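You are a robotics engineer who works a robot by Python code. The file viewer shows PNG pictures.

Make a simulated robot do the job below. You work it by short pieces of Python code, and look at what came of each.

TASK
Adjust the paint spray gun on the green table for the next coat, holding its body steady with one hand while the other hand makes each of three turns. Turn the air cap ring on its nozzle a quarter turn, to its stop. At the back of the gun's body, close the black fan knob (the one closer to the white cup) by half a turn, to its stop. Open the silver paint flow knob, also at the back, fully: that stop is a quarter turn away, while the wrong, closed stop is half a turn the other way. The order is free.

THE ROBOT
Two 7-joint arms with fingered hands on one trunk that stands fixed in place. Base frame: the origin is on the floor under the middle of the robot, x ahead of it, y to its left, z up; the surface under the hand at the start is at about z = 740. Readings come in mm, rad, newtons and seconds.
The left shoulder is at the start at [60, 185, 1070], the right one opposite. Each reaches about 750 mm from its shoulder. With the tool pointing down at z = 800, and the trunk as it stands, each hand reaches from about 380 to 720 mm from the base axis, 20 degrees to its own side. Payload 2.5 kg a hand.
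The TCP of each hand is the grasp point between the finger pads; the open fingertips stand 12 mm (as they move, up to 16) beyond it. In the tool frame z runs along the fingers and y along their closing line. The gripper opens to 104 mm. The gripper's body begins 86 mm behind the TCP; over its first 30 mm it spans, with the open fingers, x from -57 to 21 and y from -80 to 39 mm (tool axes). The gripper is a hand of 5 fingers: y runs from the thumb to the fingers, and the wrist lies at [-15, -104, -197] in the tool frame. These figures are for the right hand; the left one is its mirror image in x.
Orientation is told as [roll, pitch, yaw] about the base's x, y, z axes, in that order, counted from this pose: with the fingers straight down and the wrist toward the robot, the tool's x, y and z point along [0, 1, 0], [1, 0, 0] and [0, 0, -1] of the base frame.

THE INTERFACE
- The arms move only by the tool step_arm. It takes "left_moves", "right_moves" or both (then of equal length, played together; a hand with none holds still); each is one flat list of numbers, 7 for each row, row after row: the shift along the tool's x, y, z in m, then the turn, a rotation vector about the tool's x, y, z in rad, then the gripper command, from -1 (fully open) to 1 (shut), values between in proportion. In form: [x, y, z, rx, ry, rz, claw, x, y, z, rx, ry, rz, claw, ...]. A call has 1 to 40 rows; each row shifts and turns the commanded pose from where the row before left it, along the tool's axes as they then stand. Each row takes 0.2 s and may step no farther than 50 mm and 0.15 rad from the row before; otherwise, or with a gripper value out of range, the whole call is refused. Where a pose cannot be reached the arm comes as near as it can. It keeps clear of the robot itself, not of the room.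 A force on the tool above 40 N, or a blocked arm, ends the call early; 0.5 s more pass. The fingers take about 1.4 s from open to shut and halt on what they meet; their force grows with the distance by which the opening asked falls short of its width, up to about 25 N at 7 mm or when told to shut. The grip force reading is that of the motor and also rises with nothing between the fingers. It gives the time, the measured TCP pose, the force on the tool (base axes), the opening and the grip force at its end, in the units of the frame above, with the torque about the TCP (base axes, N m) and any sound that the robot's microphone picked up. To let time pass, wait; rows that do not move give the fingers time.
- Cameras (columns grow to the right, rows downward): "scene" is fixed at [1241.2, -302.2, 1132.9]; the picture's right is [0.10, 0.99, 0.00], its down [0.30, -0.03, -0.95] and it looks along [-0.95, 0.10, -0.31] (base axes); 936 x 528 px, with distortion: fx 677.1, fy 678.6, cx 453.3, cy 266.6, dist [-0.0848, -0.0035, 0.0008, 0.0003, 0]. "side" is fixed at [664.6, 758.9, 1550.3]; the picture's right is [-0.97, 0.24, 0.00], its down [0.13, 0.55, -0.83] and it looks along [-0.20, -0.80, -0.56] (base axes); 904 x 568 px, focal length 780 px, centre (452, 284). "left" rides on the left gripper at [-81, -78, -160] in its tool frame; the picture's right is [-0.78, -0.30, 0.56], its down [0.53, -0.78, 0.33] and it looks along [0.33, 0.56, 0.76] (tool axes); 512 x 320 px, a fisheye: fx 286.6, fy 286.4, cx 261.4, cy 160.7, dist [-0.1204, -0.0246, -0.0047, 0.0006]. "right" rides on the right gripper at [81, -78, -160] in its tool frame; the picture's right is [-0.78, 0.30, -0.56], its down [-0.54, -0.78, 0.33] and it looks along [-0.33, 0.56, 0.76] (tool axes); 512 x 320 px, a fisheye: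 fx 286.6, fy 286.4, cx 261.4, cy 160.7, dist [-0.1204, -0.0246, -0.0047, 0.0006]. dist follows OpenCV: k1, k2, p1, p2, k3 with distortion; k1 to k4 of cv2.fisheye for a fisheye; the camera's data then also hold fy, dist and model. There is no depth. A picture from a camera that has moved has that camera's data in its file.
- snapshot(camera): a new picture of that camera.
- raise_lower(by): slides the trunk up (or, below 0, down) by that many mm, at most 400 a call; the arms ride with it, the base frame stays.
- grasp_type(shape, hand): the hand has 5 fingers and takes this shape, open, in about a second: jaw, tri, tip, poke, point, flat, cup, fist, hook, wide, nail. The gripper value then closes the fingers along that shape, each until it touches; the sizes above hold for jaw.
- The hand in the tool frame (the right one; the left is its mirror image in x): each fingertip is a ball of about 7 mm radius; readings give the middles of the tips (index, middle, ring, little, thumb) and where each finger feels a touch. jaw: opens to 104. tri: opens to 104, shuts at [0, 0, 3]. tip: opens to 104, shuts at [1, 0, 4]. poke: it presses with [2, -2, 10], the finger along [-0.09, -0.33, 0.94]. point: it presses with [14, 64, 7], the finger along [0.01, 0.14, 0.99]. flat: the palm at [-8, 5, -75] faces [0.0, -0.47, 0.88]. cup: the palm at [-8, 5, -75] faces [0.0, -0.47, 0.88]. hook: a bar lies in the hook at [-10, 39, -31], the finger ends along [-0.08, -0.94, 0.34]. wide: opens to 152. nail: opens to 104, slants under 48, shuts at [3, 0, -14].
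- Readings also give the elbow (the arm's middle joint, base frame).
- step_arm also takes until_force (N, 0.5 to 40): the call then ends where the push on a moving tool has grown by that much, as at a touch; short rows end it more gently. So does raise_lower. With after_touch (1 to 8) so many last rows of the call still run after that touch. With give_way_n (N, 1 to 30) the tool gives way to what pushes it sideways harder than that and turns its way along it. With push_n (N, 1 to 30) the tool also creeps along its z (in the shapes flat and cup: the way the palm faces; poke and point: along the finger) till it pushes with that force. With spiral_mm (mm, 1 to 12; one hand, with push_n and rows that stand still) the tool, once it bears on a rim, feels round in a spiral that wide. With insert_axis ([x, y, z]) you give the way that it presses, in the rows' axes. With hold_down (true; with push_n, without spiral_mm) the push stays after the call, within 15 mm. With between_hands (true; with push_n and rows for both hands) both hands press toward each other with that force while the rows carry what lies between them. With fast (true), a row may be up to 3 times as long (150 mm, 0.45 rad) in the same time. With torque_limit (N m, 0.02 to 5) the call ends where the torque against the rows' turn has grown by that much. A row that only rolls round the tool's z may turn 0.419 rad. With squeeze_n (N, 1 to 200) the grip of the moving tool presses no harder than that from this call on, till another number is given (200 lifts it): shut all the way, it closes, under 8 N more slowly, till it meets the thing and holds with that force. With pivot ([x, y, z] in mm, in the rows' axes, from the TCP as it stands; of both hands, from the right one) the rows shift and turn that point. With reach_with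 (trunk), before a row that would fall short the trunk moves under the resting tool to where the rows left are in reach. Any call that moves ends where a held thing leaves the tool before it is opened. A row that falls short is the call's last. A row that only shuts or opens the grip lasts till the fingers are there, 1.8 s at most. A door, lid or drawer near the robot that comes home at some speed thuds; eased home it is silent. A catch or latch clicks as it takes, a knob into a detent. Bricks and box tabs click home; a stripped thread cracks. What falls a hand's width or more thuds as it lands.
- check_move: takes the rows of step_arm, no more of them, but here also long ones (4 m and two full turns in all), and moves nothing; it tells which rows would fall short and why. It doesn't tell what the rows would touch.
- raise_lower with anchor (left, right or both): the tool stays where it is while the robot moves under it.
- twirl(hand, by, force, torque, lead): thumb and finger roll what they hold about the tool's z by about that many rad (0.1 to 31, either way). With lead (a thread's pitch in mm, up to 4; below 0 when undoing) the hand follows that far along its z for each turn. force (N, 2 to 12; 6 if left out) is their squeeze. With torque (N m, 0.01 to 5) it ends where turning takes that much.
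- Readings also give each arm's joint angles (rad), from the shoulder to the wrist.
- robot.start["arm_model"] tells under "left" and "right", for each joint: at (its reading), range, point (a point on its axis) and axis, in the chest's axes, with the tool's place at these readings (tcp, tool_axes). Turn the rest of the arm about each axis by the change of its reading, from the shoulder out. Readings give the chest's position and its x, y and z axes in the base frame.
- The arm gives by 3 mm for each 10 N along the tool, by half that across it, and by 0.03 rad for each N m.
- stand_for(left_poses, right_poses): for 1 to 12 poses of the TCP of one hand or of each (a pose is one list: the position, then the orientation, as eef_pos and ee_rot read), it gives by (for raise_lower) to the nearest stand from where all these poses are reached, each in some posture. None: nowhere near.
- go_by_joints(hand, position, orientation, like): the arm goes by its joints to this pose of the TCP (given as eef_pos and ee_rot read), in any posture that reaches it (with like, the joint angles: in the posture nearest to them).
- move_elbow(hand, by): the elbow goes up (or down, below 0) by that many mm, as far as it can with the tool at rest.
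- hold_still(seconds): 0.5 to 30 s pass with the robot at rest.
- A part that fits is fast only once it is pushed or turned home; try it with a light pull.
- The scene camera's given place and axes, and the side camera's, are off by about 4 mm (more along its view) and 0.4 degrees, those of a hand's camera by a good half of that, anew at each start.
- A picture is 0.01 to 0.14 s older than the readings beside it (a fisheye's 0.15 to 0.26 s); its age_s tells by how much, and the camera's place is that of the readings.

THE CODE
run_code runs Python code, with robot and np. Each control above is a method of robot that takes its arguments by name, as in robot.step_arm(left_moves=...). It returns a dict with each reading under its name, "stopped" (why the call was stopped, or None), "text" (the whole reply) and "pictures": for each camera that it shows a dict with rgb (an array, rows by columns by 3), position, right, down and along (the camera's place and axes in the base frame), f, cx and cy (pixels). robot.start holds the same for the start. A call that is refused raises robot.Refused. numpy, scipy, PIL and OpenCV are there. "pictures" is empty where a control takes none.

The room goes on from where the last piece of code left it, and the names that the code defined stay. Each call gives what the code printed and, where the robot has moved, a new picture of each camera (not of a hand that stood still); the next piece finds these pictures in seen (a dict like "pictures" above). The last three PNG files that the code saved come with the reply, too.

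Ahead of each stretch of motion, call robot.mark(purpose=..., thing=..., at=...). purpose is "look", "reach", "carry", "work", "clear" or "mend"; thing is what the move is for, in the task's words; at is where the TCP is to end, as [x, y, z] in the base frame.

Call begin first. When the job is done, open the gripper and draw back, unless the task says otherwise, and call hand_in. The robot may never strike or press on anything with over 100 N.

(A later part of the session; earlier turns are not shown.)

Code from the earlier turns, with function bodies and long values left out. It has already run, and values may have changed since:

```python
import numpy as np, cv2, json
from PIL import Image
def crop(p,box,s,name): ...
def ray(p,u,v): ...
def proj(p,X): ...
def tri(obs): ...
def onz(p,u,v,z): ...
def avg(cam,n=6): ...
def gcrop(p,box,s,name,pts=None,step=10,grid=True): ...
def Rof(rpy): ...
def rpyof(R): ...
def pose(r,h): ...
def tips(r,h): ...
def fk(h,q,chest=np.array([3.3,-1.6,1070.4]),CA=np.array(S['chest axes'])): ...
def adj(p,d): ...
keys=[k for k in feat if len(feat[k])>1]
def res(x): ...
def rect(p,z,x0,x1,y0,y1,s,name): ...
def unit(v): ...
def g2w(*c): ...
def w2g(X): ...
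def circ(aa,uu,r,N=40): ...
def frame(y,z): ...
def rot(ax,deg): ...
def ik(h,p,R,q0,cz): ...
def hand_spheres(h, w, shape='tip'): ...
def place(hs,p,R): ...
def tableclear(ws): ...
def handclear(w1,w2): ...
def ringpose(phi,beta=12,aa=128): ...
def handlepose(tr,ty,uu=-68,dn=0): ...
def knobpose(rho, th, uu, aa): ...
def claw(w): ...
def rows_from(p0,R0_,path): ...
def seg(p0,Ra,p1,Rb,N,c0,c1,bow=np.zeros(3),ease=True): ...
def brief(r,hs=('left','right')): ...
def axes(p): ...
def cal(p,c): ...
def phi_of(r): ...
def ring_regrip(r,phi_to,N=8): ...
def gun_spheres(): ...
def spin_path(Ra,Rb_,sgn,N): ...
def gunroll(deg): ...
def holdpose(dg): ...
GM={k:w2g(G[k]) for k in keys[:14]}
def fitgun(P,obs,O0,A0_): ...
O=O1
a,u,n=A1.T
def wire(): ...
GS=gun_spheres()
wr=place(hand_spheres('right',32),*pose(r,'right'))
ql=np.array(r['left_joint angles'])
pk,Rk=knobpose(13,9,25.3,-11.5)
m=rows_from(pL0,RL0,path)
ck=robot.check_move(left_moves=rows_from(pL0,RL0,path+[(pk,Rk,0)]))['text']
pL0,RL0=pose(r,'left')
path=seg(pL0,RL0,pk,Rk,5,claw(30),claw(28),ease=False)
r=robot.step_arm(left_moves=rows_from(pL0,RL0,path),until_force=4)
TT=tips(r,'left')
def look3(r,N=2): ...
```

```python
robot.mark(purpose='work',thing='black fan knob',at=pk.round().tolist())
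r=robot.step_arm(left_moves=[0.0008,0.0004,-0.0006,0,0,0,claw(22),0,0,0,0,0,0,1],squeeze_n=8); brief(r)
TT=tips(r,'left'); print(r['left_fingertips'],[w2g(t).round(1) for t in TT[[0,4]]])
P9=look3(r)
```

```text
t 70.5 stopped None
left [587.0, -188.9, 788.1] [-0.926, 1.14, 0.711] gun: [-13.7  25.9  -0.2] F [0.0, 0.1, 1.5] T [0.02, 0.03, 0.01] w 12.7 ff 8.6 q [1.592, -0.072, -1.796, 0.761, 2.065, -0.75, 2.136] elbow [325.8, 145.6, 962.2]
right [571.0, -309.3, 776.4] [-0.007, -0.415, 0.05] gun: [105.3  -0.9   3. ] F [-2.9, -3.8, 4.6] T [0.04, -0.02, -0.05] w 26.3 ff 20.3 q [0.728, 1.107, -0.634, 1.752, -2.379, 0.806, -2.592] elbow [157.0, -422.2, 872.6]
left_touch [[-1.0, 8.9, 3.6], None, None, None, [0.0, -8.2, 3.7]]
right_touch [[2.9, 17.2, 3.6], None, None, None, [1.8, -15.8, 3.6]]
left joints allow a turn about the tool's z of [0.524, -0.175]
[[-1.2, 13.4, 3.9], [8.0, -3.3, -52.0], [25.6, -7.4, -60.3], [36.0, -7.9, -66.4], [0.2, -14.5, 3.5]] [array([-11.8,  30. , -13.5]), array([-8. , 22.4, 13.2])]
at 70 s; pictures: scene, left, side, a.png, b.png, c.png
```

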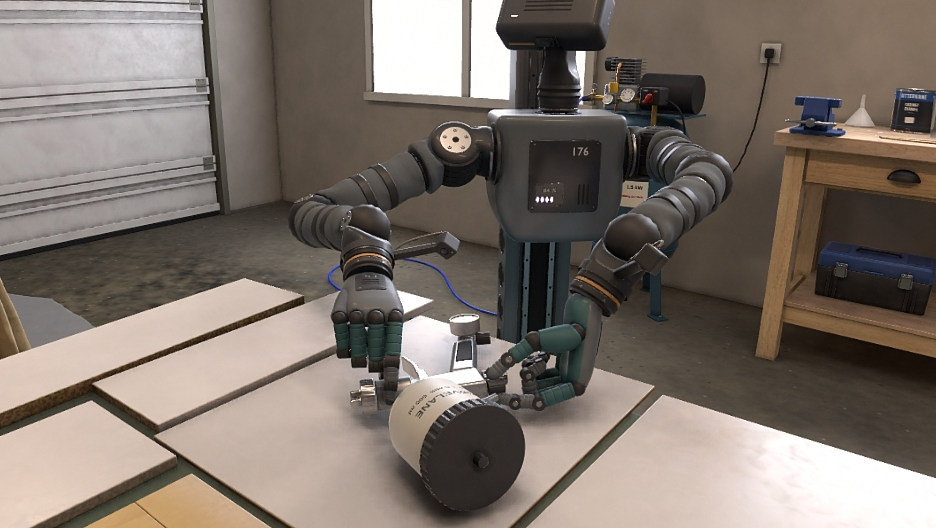

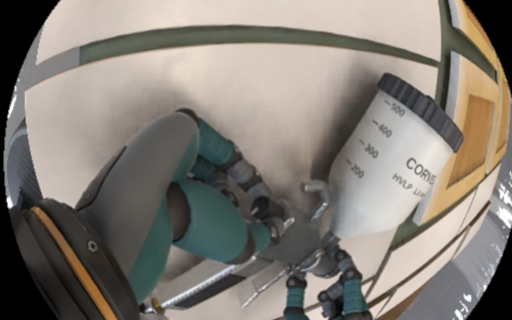

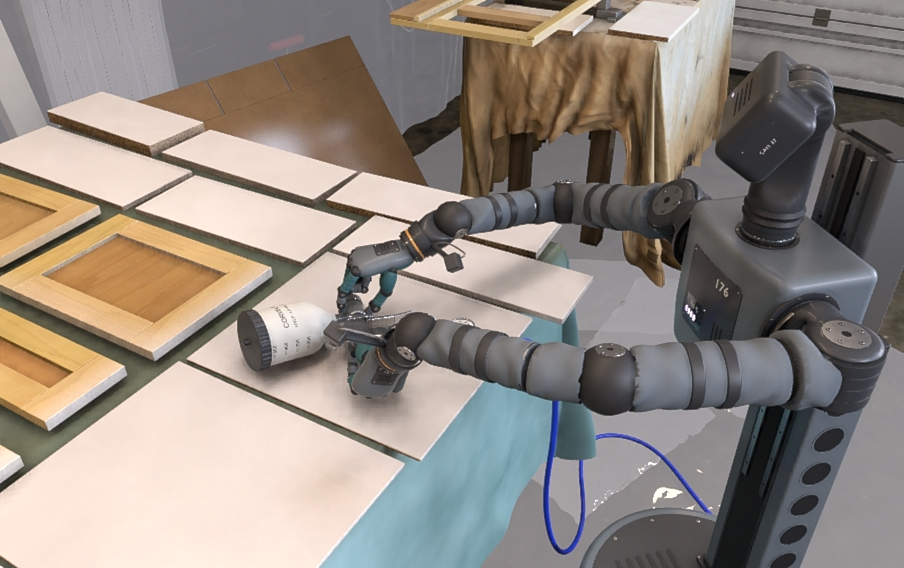

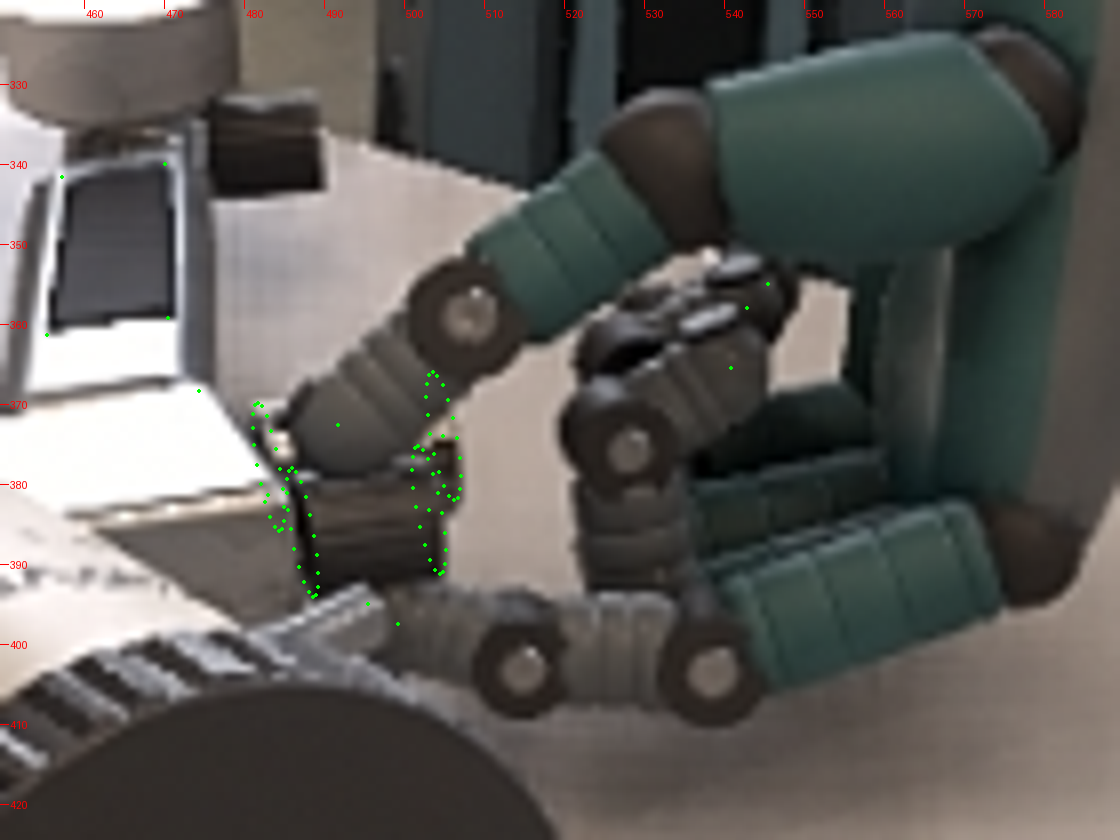

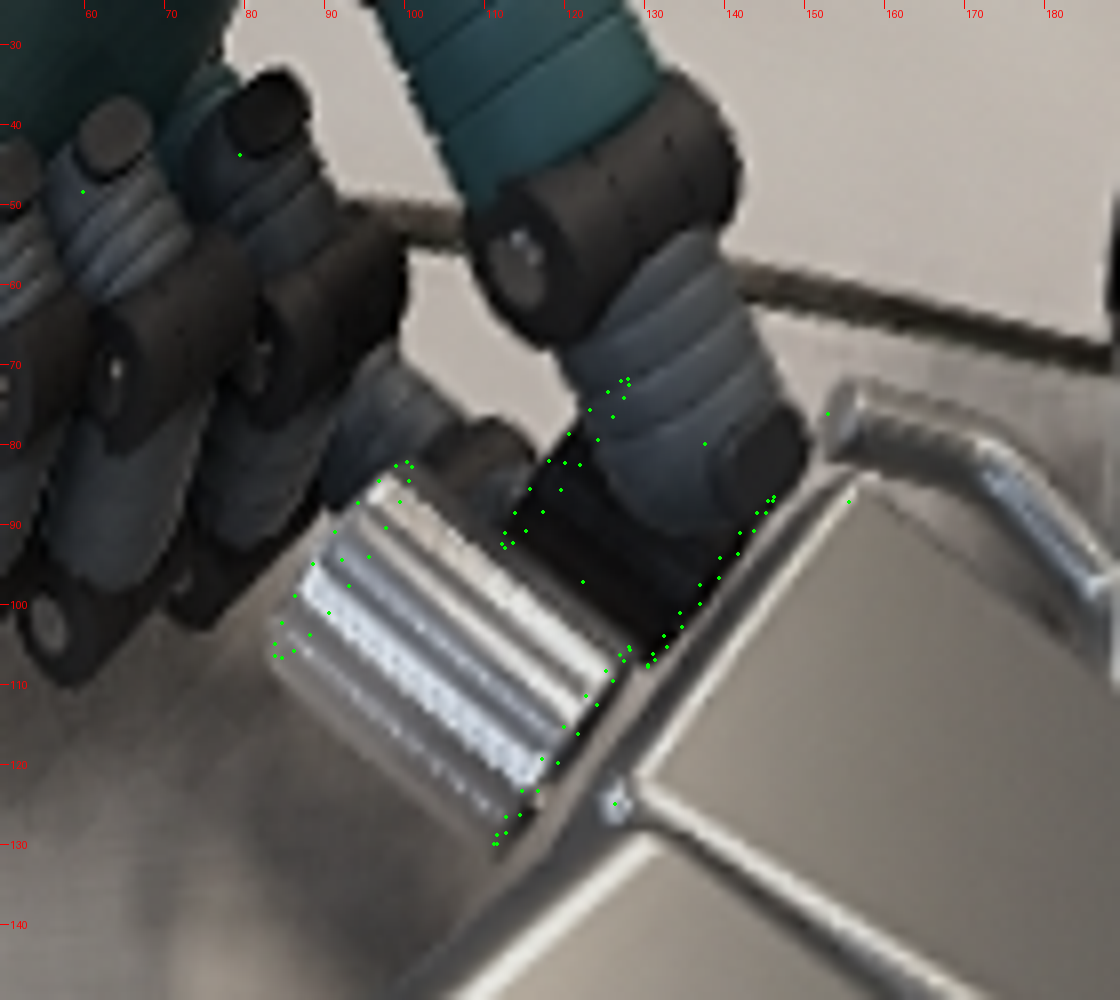

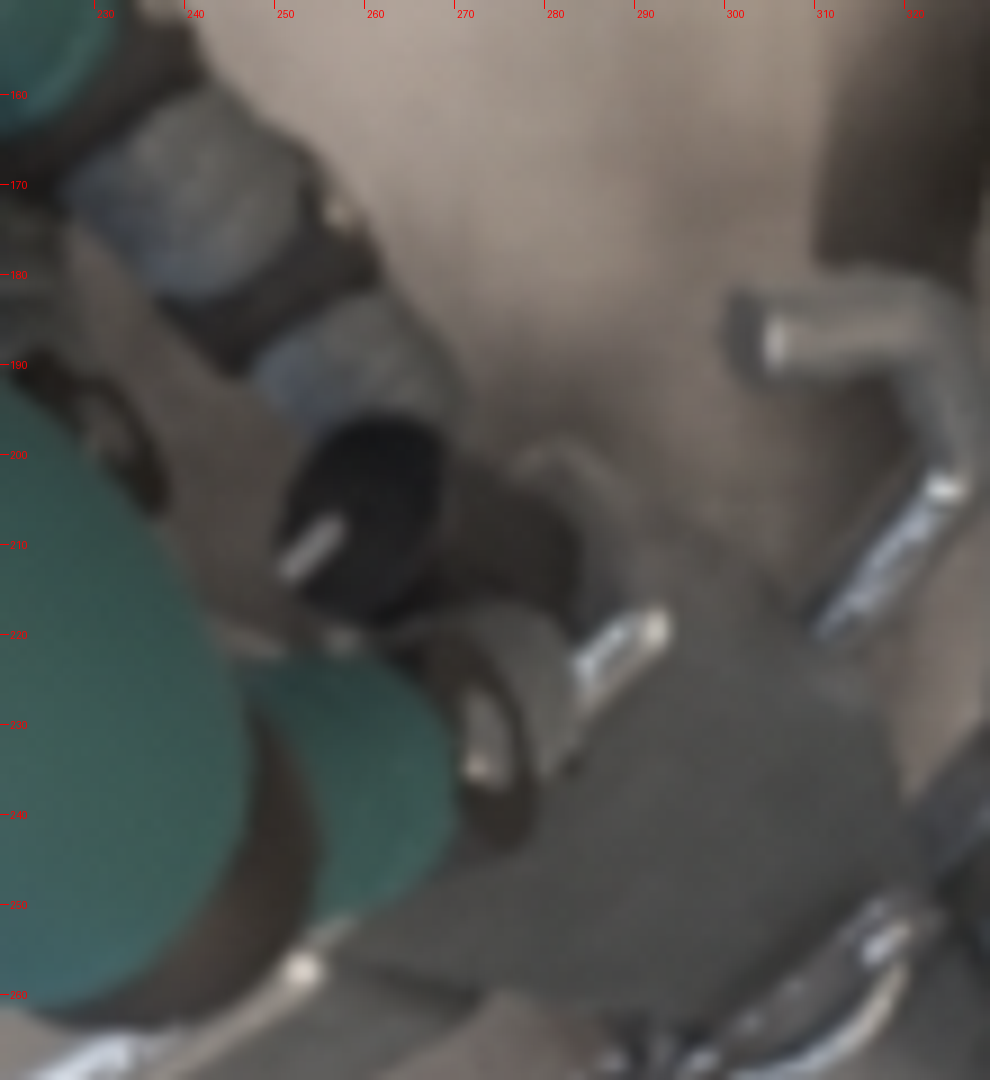

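```python
def faceview(p,uu,aa,name,s=16,hw=16,ctr=None):
    # the knob's end face as seen from behind: up = gun's upper side, left = toward the cup
    g=np.arange(-hw,hw,1/s); U,Nn=np.meshgrid(-g,-g)
    X=O+aa*a+(uu+U.ravel())[:,None]*u+Nn.ravel()[:,None]*n
    uv=proj(p,X).reshape(*U.shape,2).astype(np.float32)
    im=cv2.remap(p['rgb'],uv[...,0],uv[...,1],cv2.INTER_CUBIC)
    return im
F0=faceview(cal(P9['left'],'left'),25.3,-18.7,'')
r=robot.twirl(hand='left',by=1.6,force=7); brief(r); print(r['left_fingertips'])
P10=look3(r)
F1=faceview(cal(P10['left'],'left'),25.3,-18.7,'')
Image.fromarray(np.hstack([F0,F1])).save('b.png')
```

```text
t 83.2 stopped None
left [586.6, -187.2, 786.4] [-0.927, 1.14, 0.712] gun: [-15.2  25.4  -2. ] F [-0.7, 0.4, -0.4] T [0.02, -0.01, -0.01] w 21.7 ff 0.1 q [1.592, -0.072, -1.798, 0.763, 2.065, -0.75, 2.136] elbow [325.8, 145.6, 962.2]
right [571.2, -309.3, 775.9] [-0.007, -0.415, 0.05] gun: [105.4  -0.7   2.5] F [-3.0, -4.2, 3.5] T [0.03, -0.05, -0.01] w 26.3 ff 19.9 q [0.726, 1.107, -0.634, 1.752, -2.381, 0.805, -2.592] elbow [159.4, -421.1, 872.5]
right_touch [[2.6, 17.1, 3.7], None, None, None, [2.8, -15.8, 2.9]]
fingers rolled 1.623
strokes 6
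[[-1.0, 18.2, 3.5], [7.5, -3.1, -43.3], [23.8, -6.8, -52.6], [35.5, -7.9, -60.7], [0.4, -18.5, 3.7]]
at 83 s; pictures: scene, left, side, a.png, c.png, b.png
```

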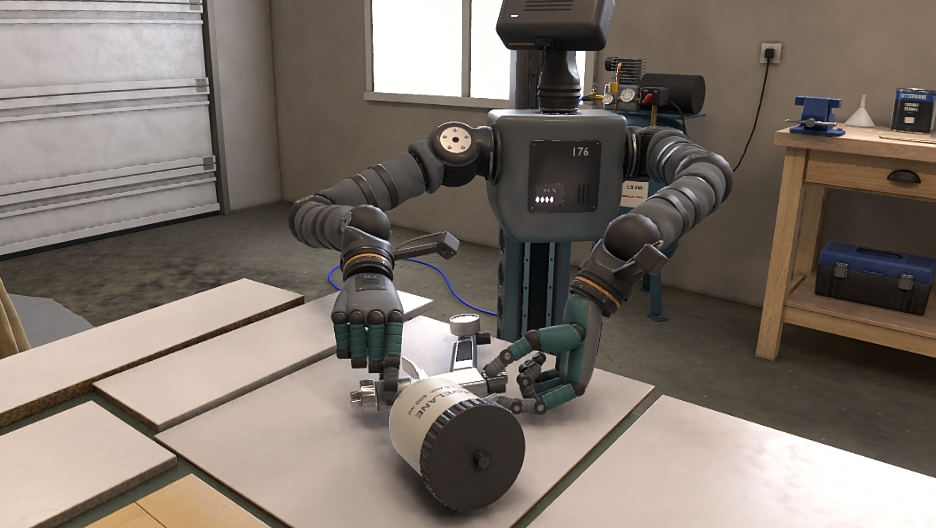

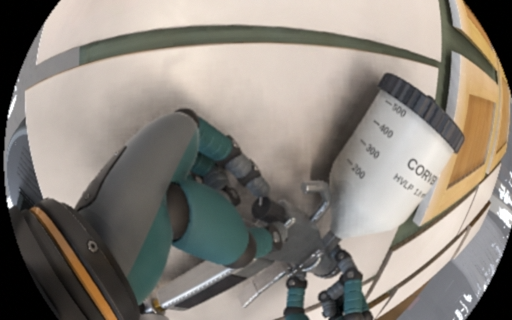

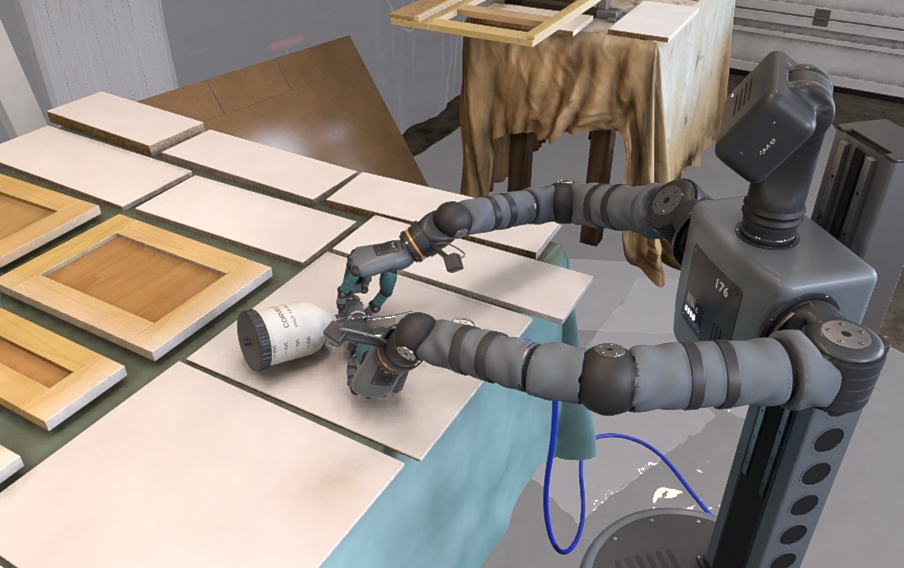

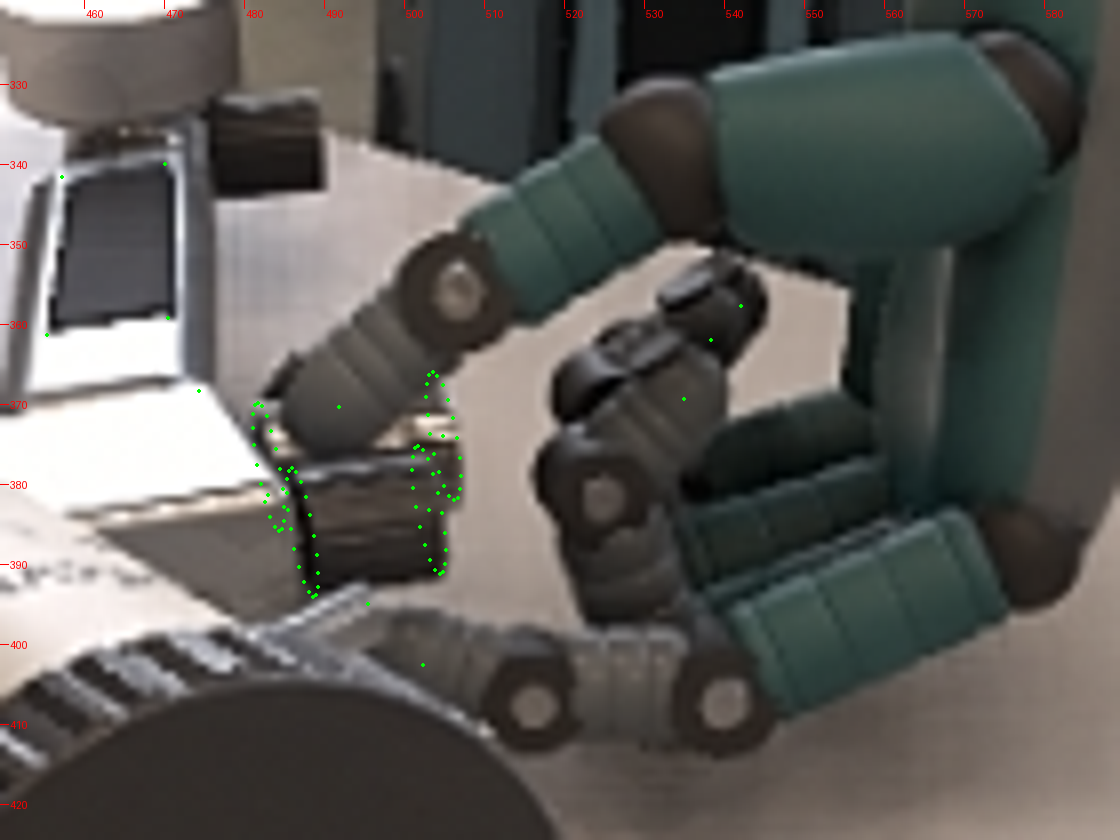

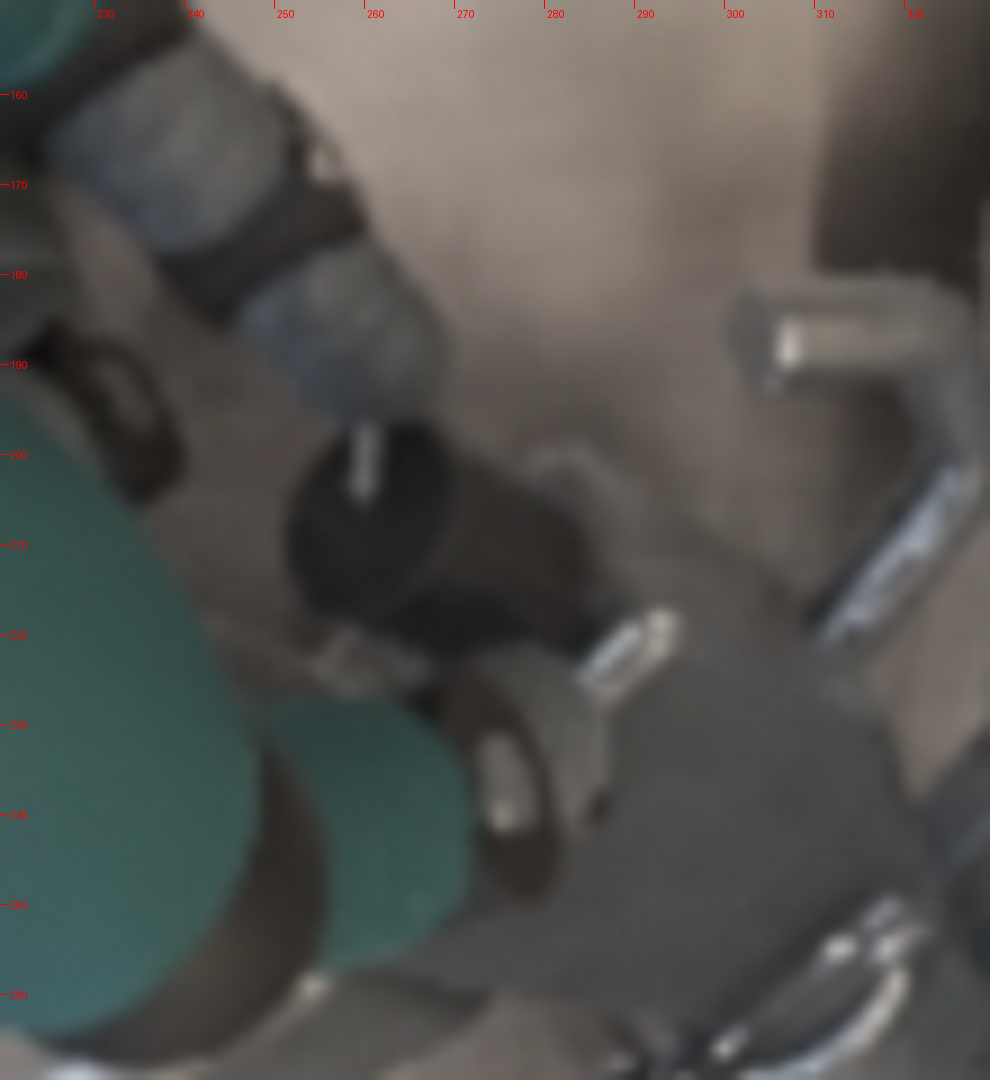

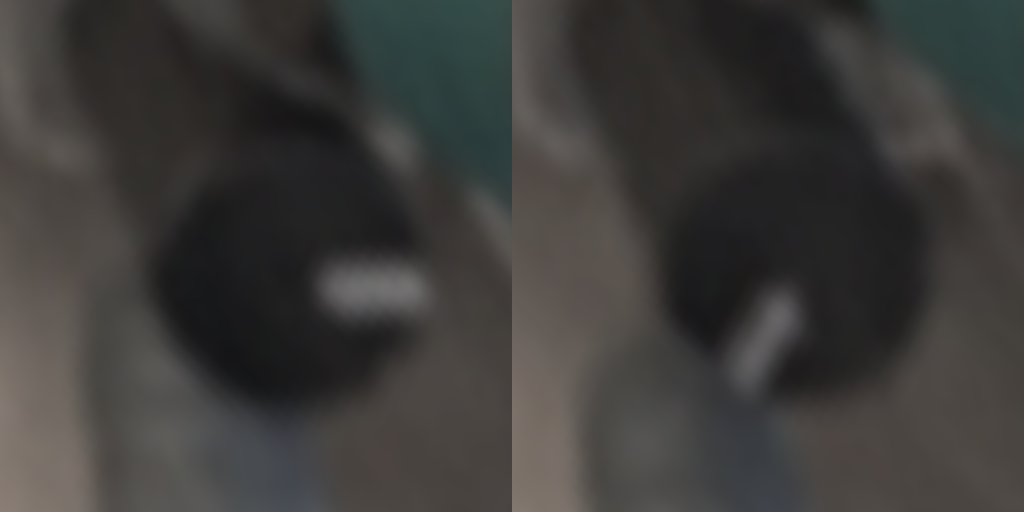

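```python
r=robot.twirl(hand='left',by=1.35,force=7); brief(r); print(r['left_fingertips'])
P11=look3(r,3)
F2=faceview(cal(P11['left'],'left'),25.3,-18.7,'')
Image.fromarray(np.hstack([F0,F1,F2])).save('b.png')
```

```text
t 92.4 stopped it turns too hard, or the strokes slip, at about 0.05 N m
left [586.8, -187.1, 786.2] [-0.926, 1.14, 0.714] gun: [-15.3  25.6  -2.3] F [0.1, -0.7, -0.4] T [-0.02, -0.01, -0.01] w 23.6 ff 0.0 q [1.593, -0.07, -1.798, 0.764, 2.065, -0.749, 2.138] elbow [328.2, 150.3, 961.5]
right [571.2, -309.4, 773.7] [-0.005, -0.413, 0.054] gun: [105.7  -1.    0.3] F [-1.1, -3.2, 2.7] T [0.01, -0.02, 0.02] w 25.3 ff 20.1 q [0.728, 1.105, -0.635, 1.752, -2.377, 0.803, -2.594] elbow [162.8, -420.2, 870.1]
left_mean force [-0.14, 0.04, 0.72]
right_mean force [-2.26, -4.02, 4.72]
right_touch [[-0.7, 15.9, 4.2], None, None, None, [1.6, -15.8, 3.0]]
fingers rolled 1.117
strokes 3
[[-2.0, 17.3, 4.4], [7.5, -3.5, -51.0], [24.9, -5.9, -57.7], [35.6, -7.6, -65.4], [1.8, -18.7, 3.2]]
at 92 s; pictures: scene, side, a.png, c.png, b.png
```

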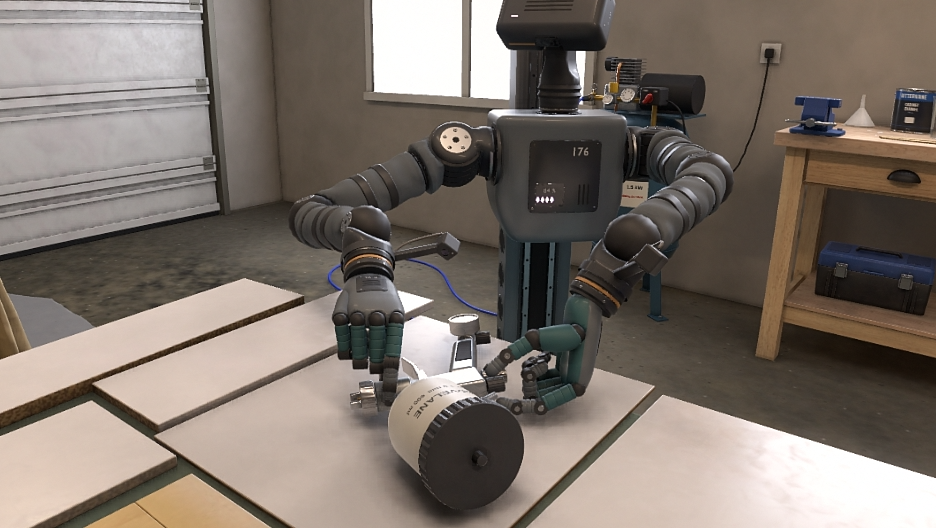

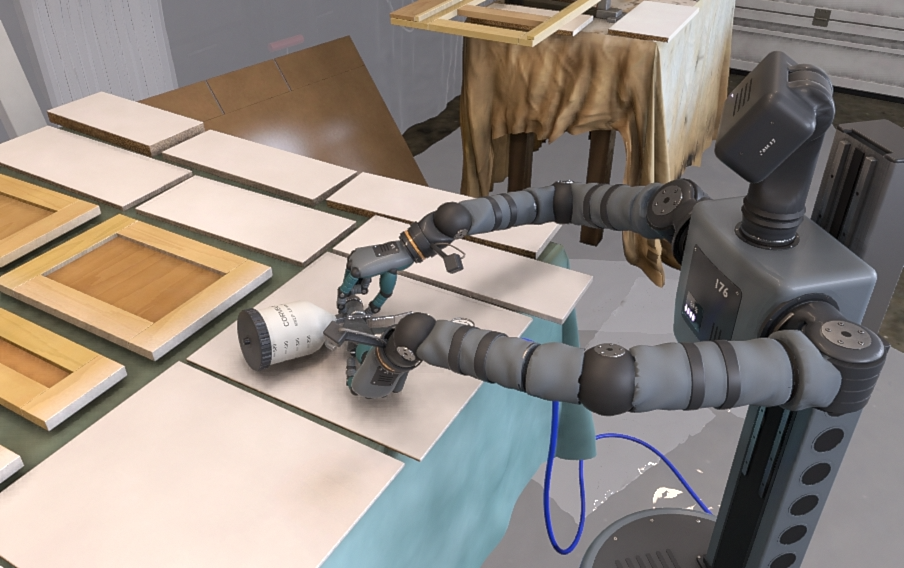

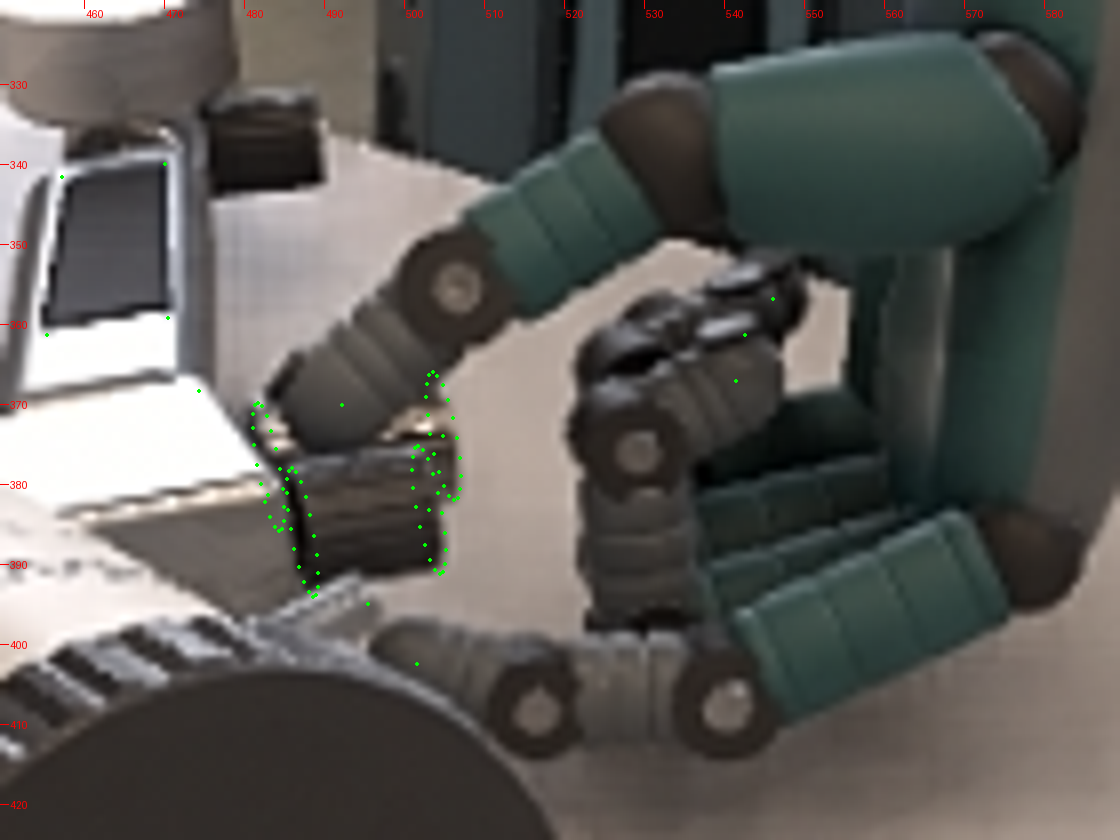

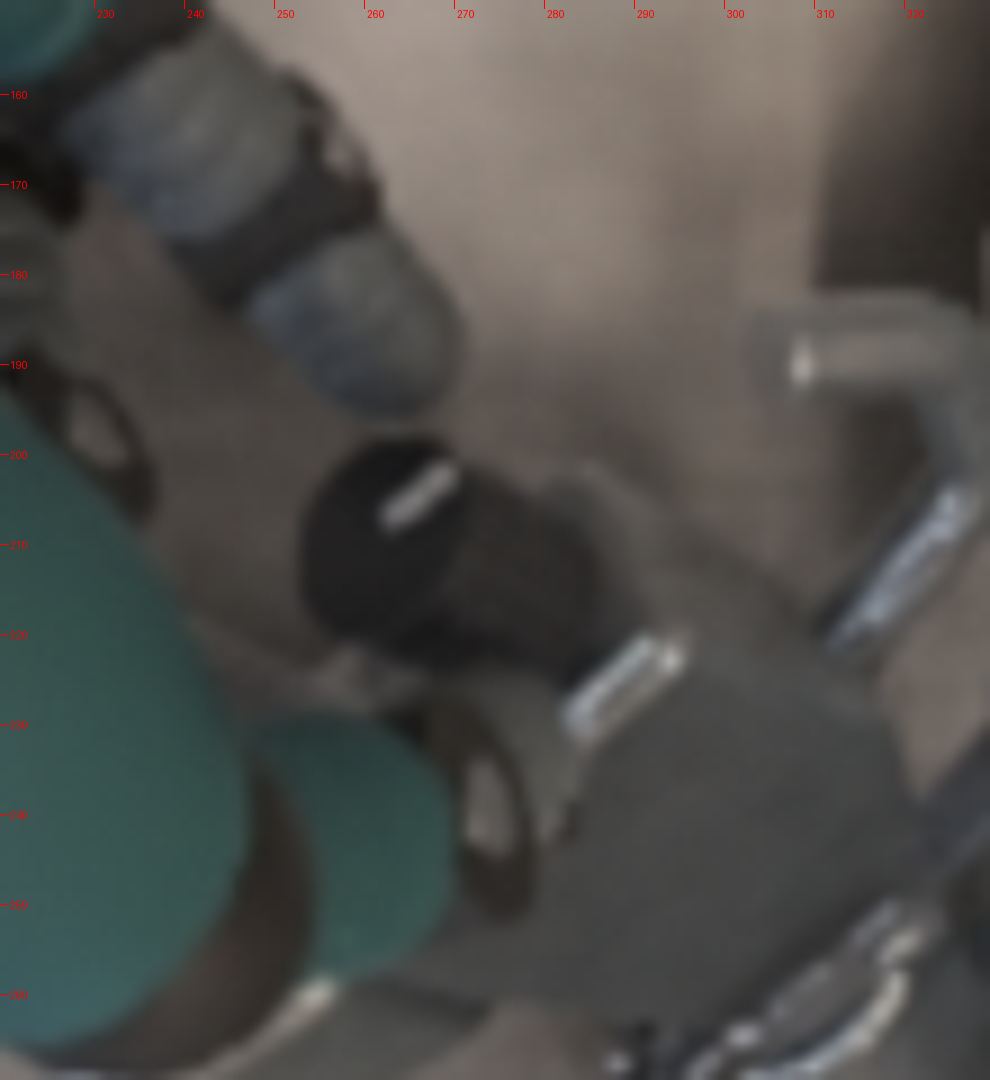

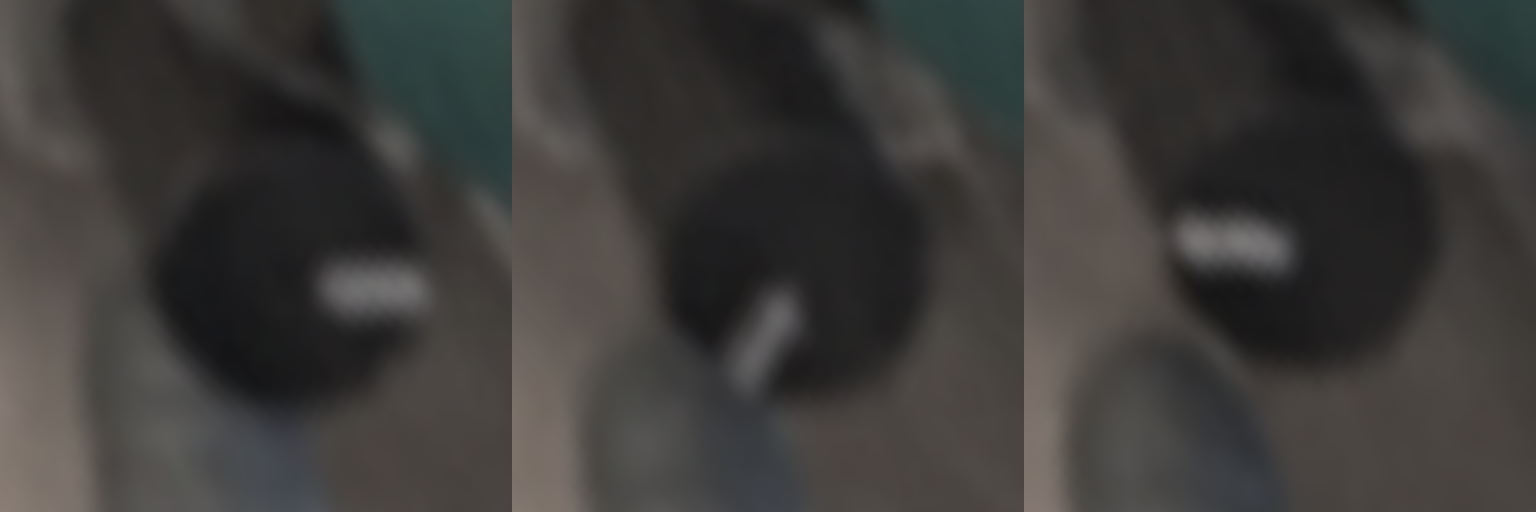

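```python
O=O+1.0*n+0.3*u
ps,Rs=knobpose(13,10.5,0,-17.5); pL0,RL0=pose(r,'left')
GS=gun_spheres()
path=[(pL0+1.5*n,RL0,claw(32))]+seg(pL0+1.5*n,RL0,ps,Rs,7,claw(32),claw(31),bow=-5*a+0.5*n)
print([(tableclear(place(hand_spheres('left',31),p,R))[1],handclear(place(hand_spheres('left',31),p,R),GS)[0]) for p,R,c in path])
m=rows_from(pL0,RL0,path)
ck=robot.check_move(left_moves=m)['text']; print(ck)
if ck.startswith('every row'):
    robot.mark(purpose='reach',thing='silver paint flow knob',at=ps.round().tolist())
    m=[0,0,0,0,0,0,claw(32)]+m
    r=robot.step_arm(left_moves=m,until_force=4); brief(r)
    TT=tips(r,'left'); print(r['left_fingertips'],[w2g(t).round(1) for t in TT[[0,4]]])
    P12=look3(r,6)
    def stretch(im):
        g=im.astype(float); lo,hi=np.percentile(g,[2,99.8]); return np.clip((g-lo)/(hi-lo)*255,0,255).astype(np.uint8)
    S0=faceview(cal(P12['left'],'left'),0,-27.3,'')
    Image.fromarray(np.hstack([stretch(S0),faceview(cal(P12['left'],'left'),25.3,-18.7,'')])).save('b.png')
```

```text
[(np.float64(9.0), np.float64(3.8)), (np.float64(9.4), np.float64(5.0)), (np.float64(9.9), np.float64(7.0)), (np.float64(10.3), np.float64(6.5)), (np.float64(10.4), np.float64(5.3)), (np.float64(10.3), np.float64(4.9)), (np.float64(10.1), np.float64(5.2)), (np.float64(9.8), np.float64(5.8))]
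every row is in reach
left fingertips at the last pose, as now bent (base frame): [[568.0, -183.0, 773.0], [546.0, -137.0, 803.0], [528.0, -132.0, 802.0], [517.0, -125.0, 801.0], [552.0, -194.0, 805.0]]
t 95.1 stopped None
left [560.1, -184.2, 789.3] [-0.881, 1.12, 0.755] gun: [-20.9  -0.5   2.5] F [0.3, 0.1, -1.1] T [0.03, -0.02, 0.02] w 30.4 ff 0.0 q [1.646, 0.023, -1.824, 1.025, 1.911, -0.702, 2.37] elbow [330.1, 171.2, 975.0]
right [571.2, -309.1, 775.3] [-0.005, -0.413, 0.054] gun: [105.2  -1.1   0.9] F [-0.7, -2.6, 4.3] T [0.03, 0.03, -0.01] w 25.3 ff 19.8 q [0.724, 1.105, -0.635, 1.751, -2.381, 0.803, -2.592] elbow [162.8, -420.2, 870.1]
right_touch [[0.8, 16.2, 4.0], None, None, None, [1.1, -16.4, 2.8]]
left joints allow a turn about the tool's z of [0.349, -0.349]
[[0.4, 23.0, 4.4], [9.2, -4.4, -46.5], [24.8, -7.5, -54.5], [36.4, -7.6, -61.7], [0.2, -23.3, 2.7]] [array([-20.7,   4.3, -20.4]), array([-14.1,  -6. ,  24.3])]
at 95 s; pictures: scene, left, side, a.png, c.png, b.png
```

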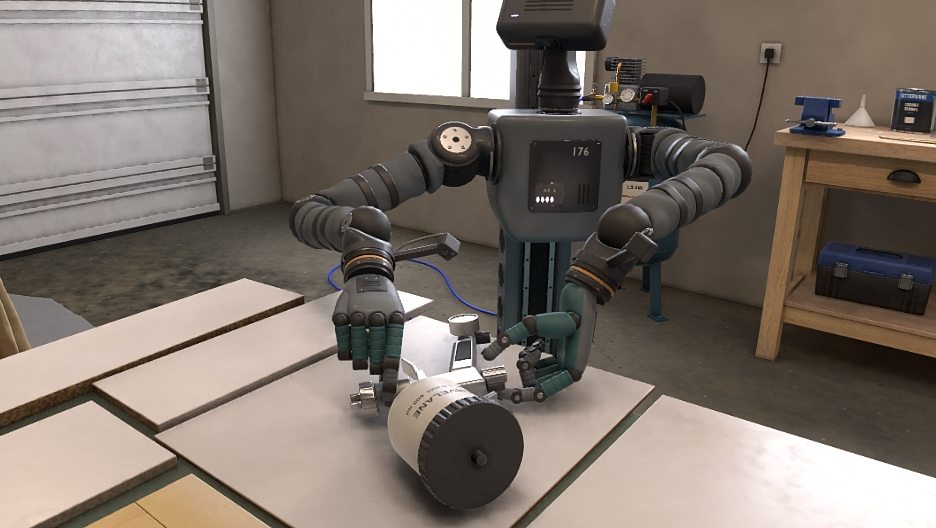

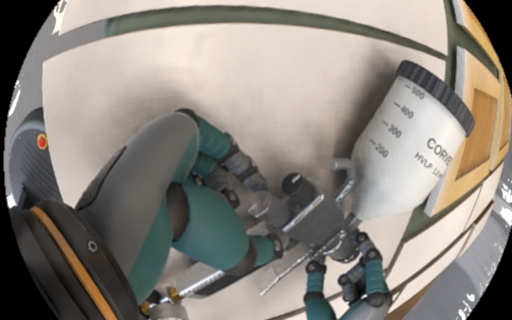

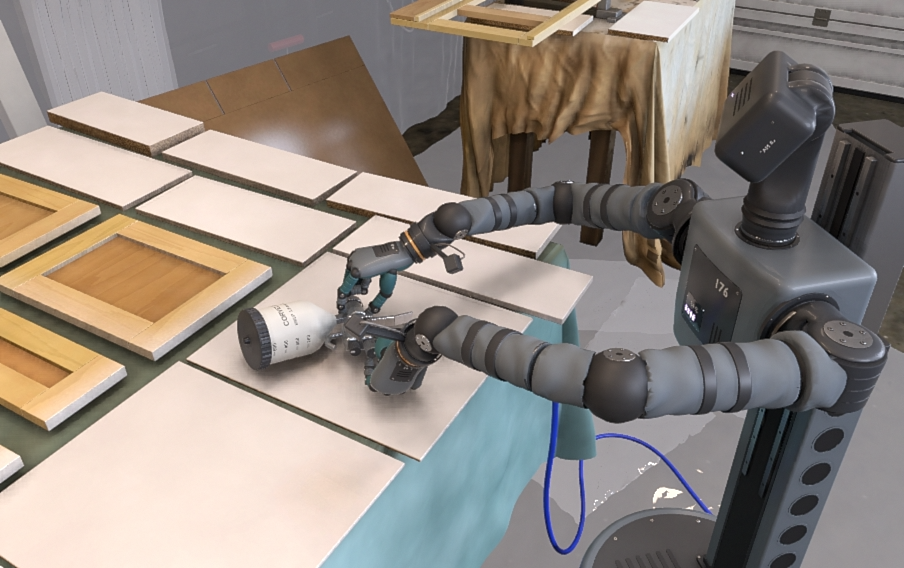

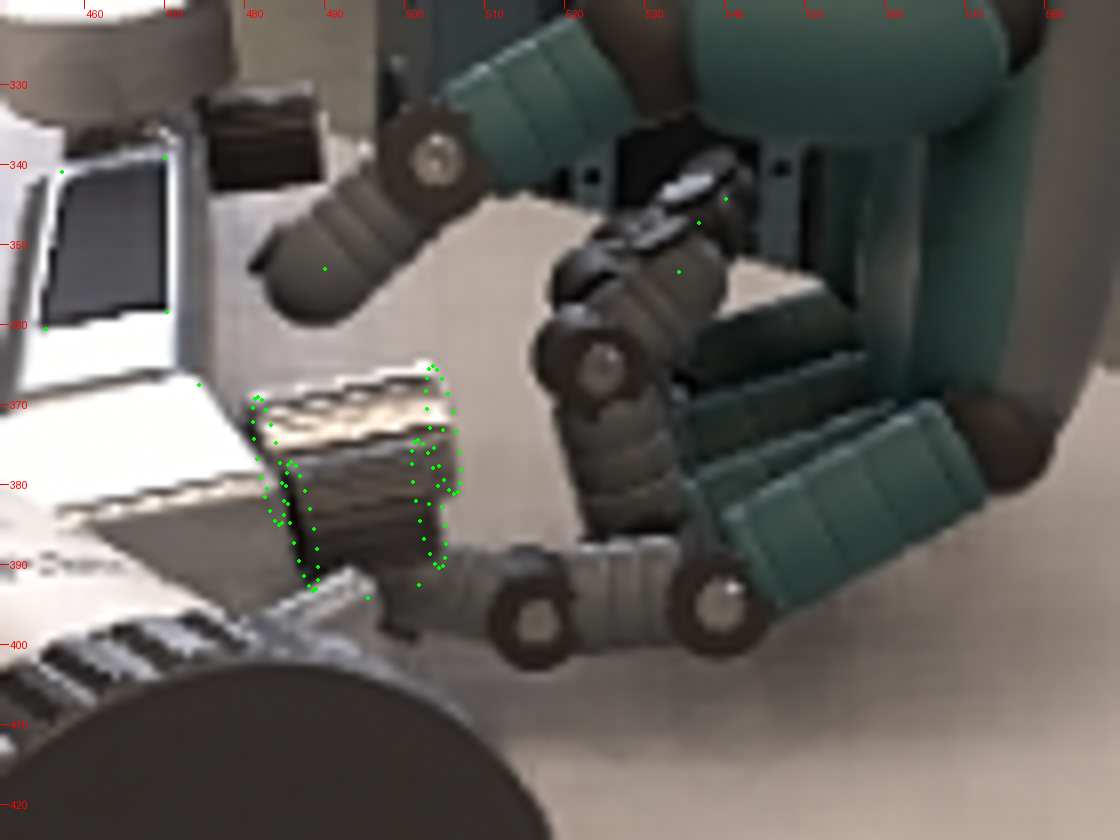

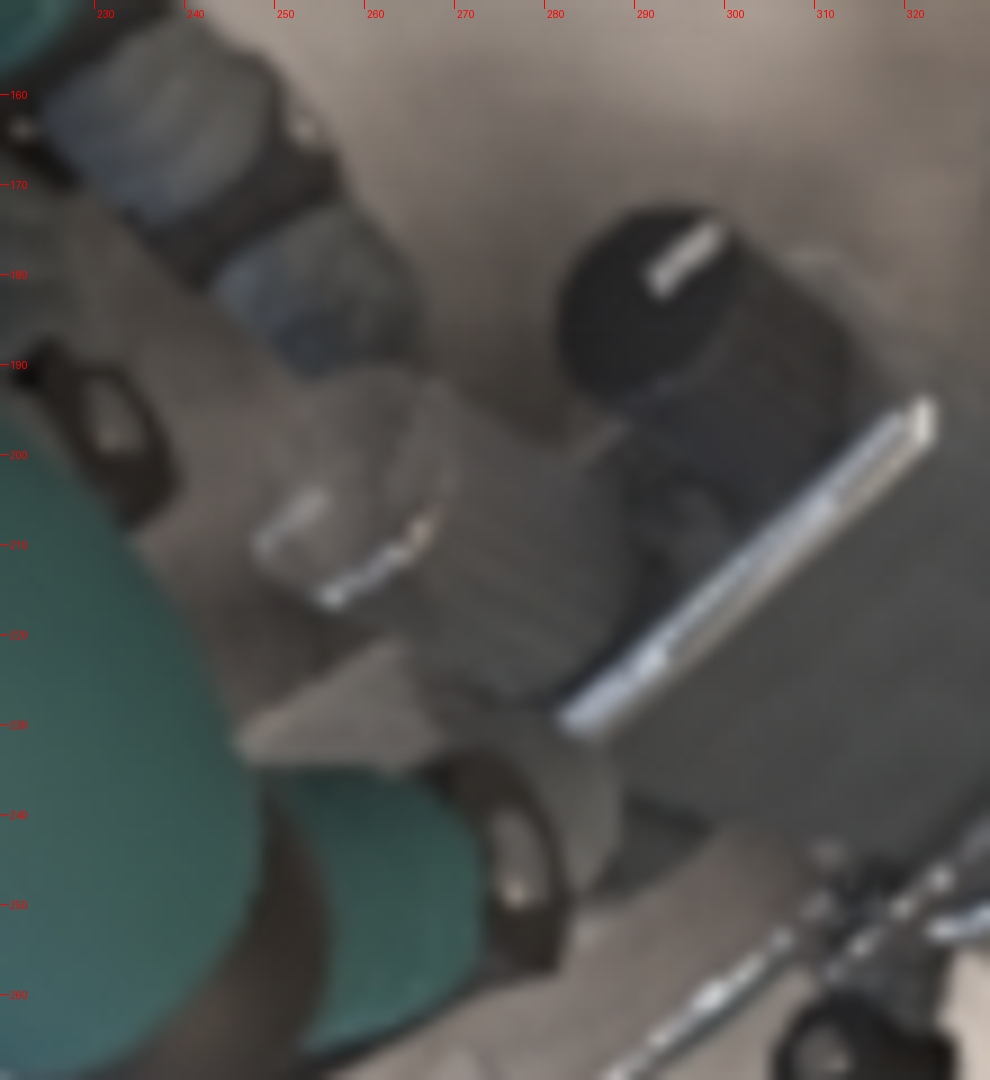

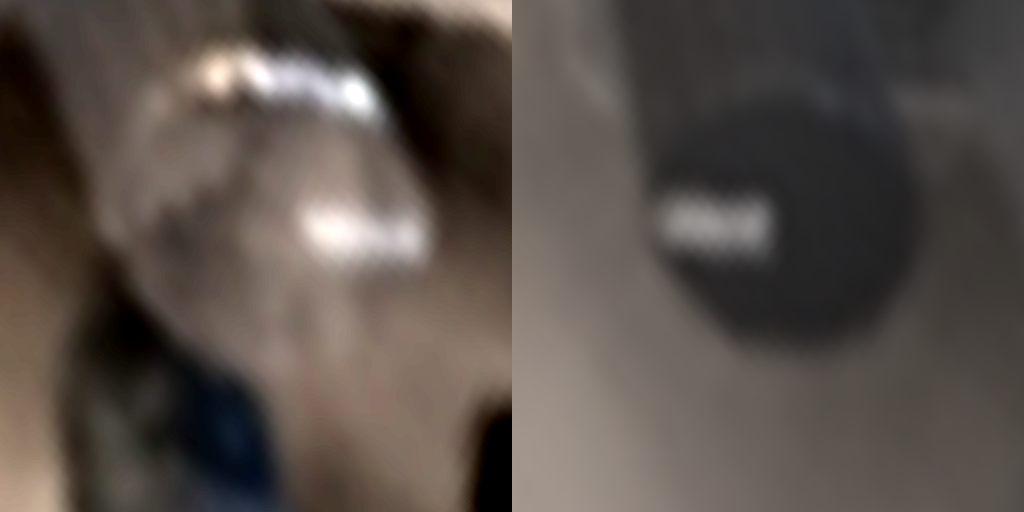

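```python
robot.mark(purpose='work',thing='silver paint flow knob',at=ps.round().tolist())
r=robot.step_arm(left_moves=[-0.0003,0.0018,0.001,0,0,0,claw(23),0,0,0,0,0,0,1],squeeze_n=8); brief(r,['left']); print(r['left_fingertips'])
tch=r.get('left_touch')
if tch and tch[0] is not None and tch[4] is not None and abs(tch[0][1]+tch[4][1])<5:
    r=robot.twirl(hand='left',by=-1.9,force=7); brief(r); print(r['left_fingertips'])
P13=look3(r,6)
S1=faceview(cal(P13['left'],'left'),0,-27.3,'')
Image.fromarray(np.hstack([stretch(S0),stretch(S1),faceview(cal(P13['left'],'left'),25.3,-18.7,'')])).save('b.png')
```

```text
t 96.7 stopped None
left [560.5, -185.7, 789.0] [-0.879, 1.12, 0.757] gun: [-19.4  -0.3   2.3] F [-1.1, 0.6, 0.3] T [0.05, 0.02, -0.02] w 16.0 ff 7.9 q [1.641, 0.016, -1.82, 1.014, 1.913, -0.703, 2.365] elbow [330.2, 170.0, 977.1]
left_touch [[-1.2, 9.1, 3.5], None, None, None, [-0.3, -9.3, 3.4]]
right_touch [[-0.1, 15.8, 4.6], None, None, None, [0.8, -16.0, 2.6]]
left joints allow a turn about the tool's z of [0.349, -0.524]
[[-1.0, 15.0, 3.7], [9.4, -3.1, -51.1], [24.1, -6.6, -59.0], [35.9, -8.8, -65.4], [-0.4, -14.1, 1.9]]
t 105.5 stopped it turns too hard, or the strokes slip, at about 0.09 N m
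left [561.3, -185.9, 789.1] [-0.88, 1.119, 0.756] gun: [-19.1   0.5   2.4] F [0.2, 0.7, 0.1] T [0.01, 0.02, -0.04] w 25.3 ff 0.0 q [1.641, 0.016, -1.82, 1.011, 1.913, -0.705, 2.363] elbow [330.2, 170.0, 977.1]
right [572.7, -306.7, 774.3] [-0.004, -0.412, 0.051] gun: [103.1   0.5  -0.5] F [-0.5, 0.4, 2.7] T [0.03, -0.05, -0.1] w 25.3 ff 20.7 q [0.724, 1.103, -0.635, 1.752, -2.384, 0.803, -2.587] elbow [162.8, -420.2, 870.1]
right_touch [[-0.2, 16.3, 3.7], None, None, None, [1.1, -16.1, 3.6]]
fingers rolled -1.71
strokes 4
[[-6.0, 19.0, 3.9], [8.9, -2.2, -44.0], [24.3, -6.7, -52.0], [35.2, -8.7, -57.9], [5.2, -18.1, 3.2]]
at 106 s; pictures: scene, left, side, a.png, c.png, b.png
```

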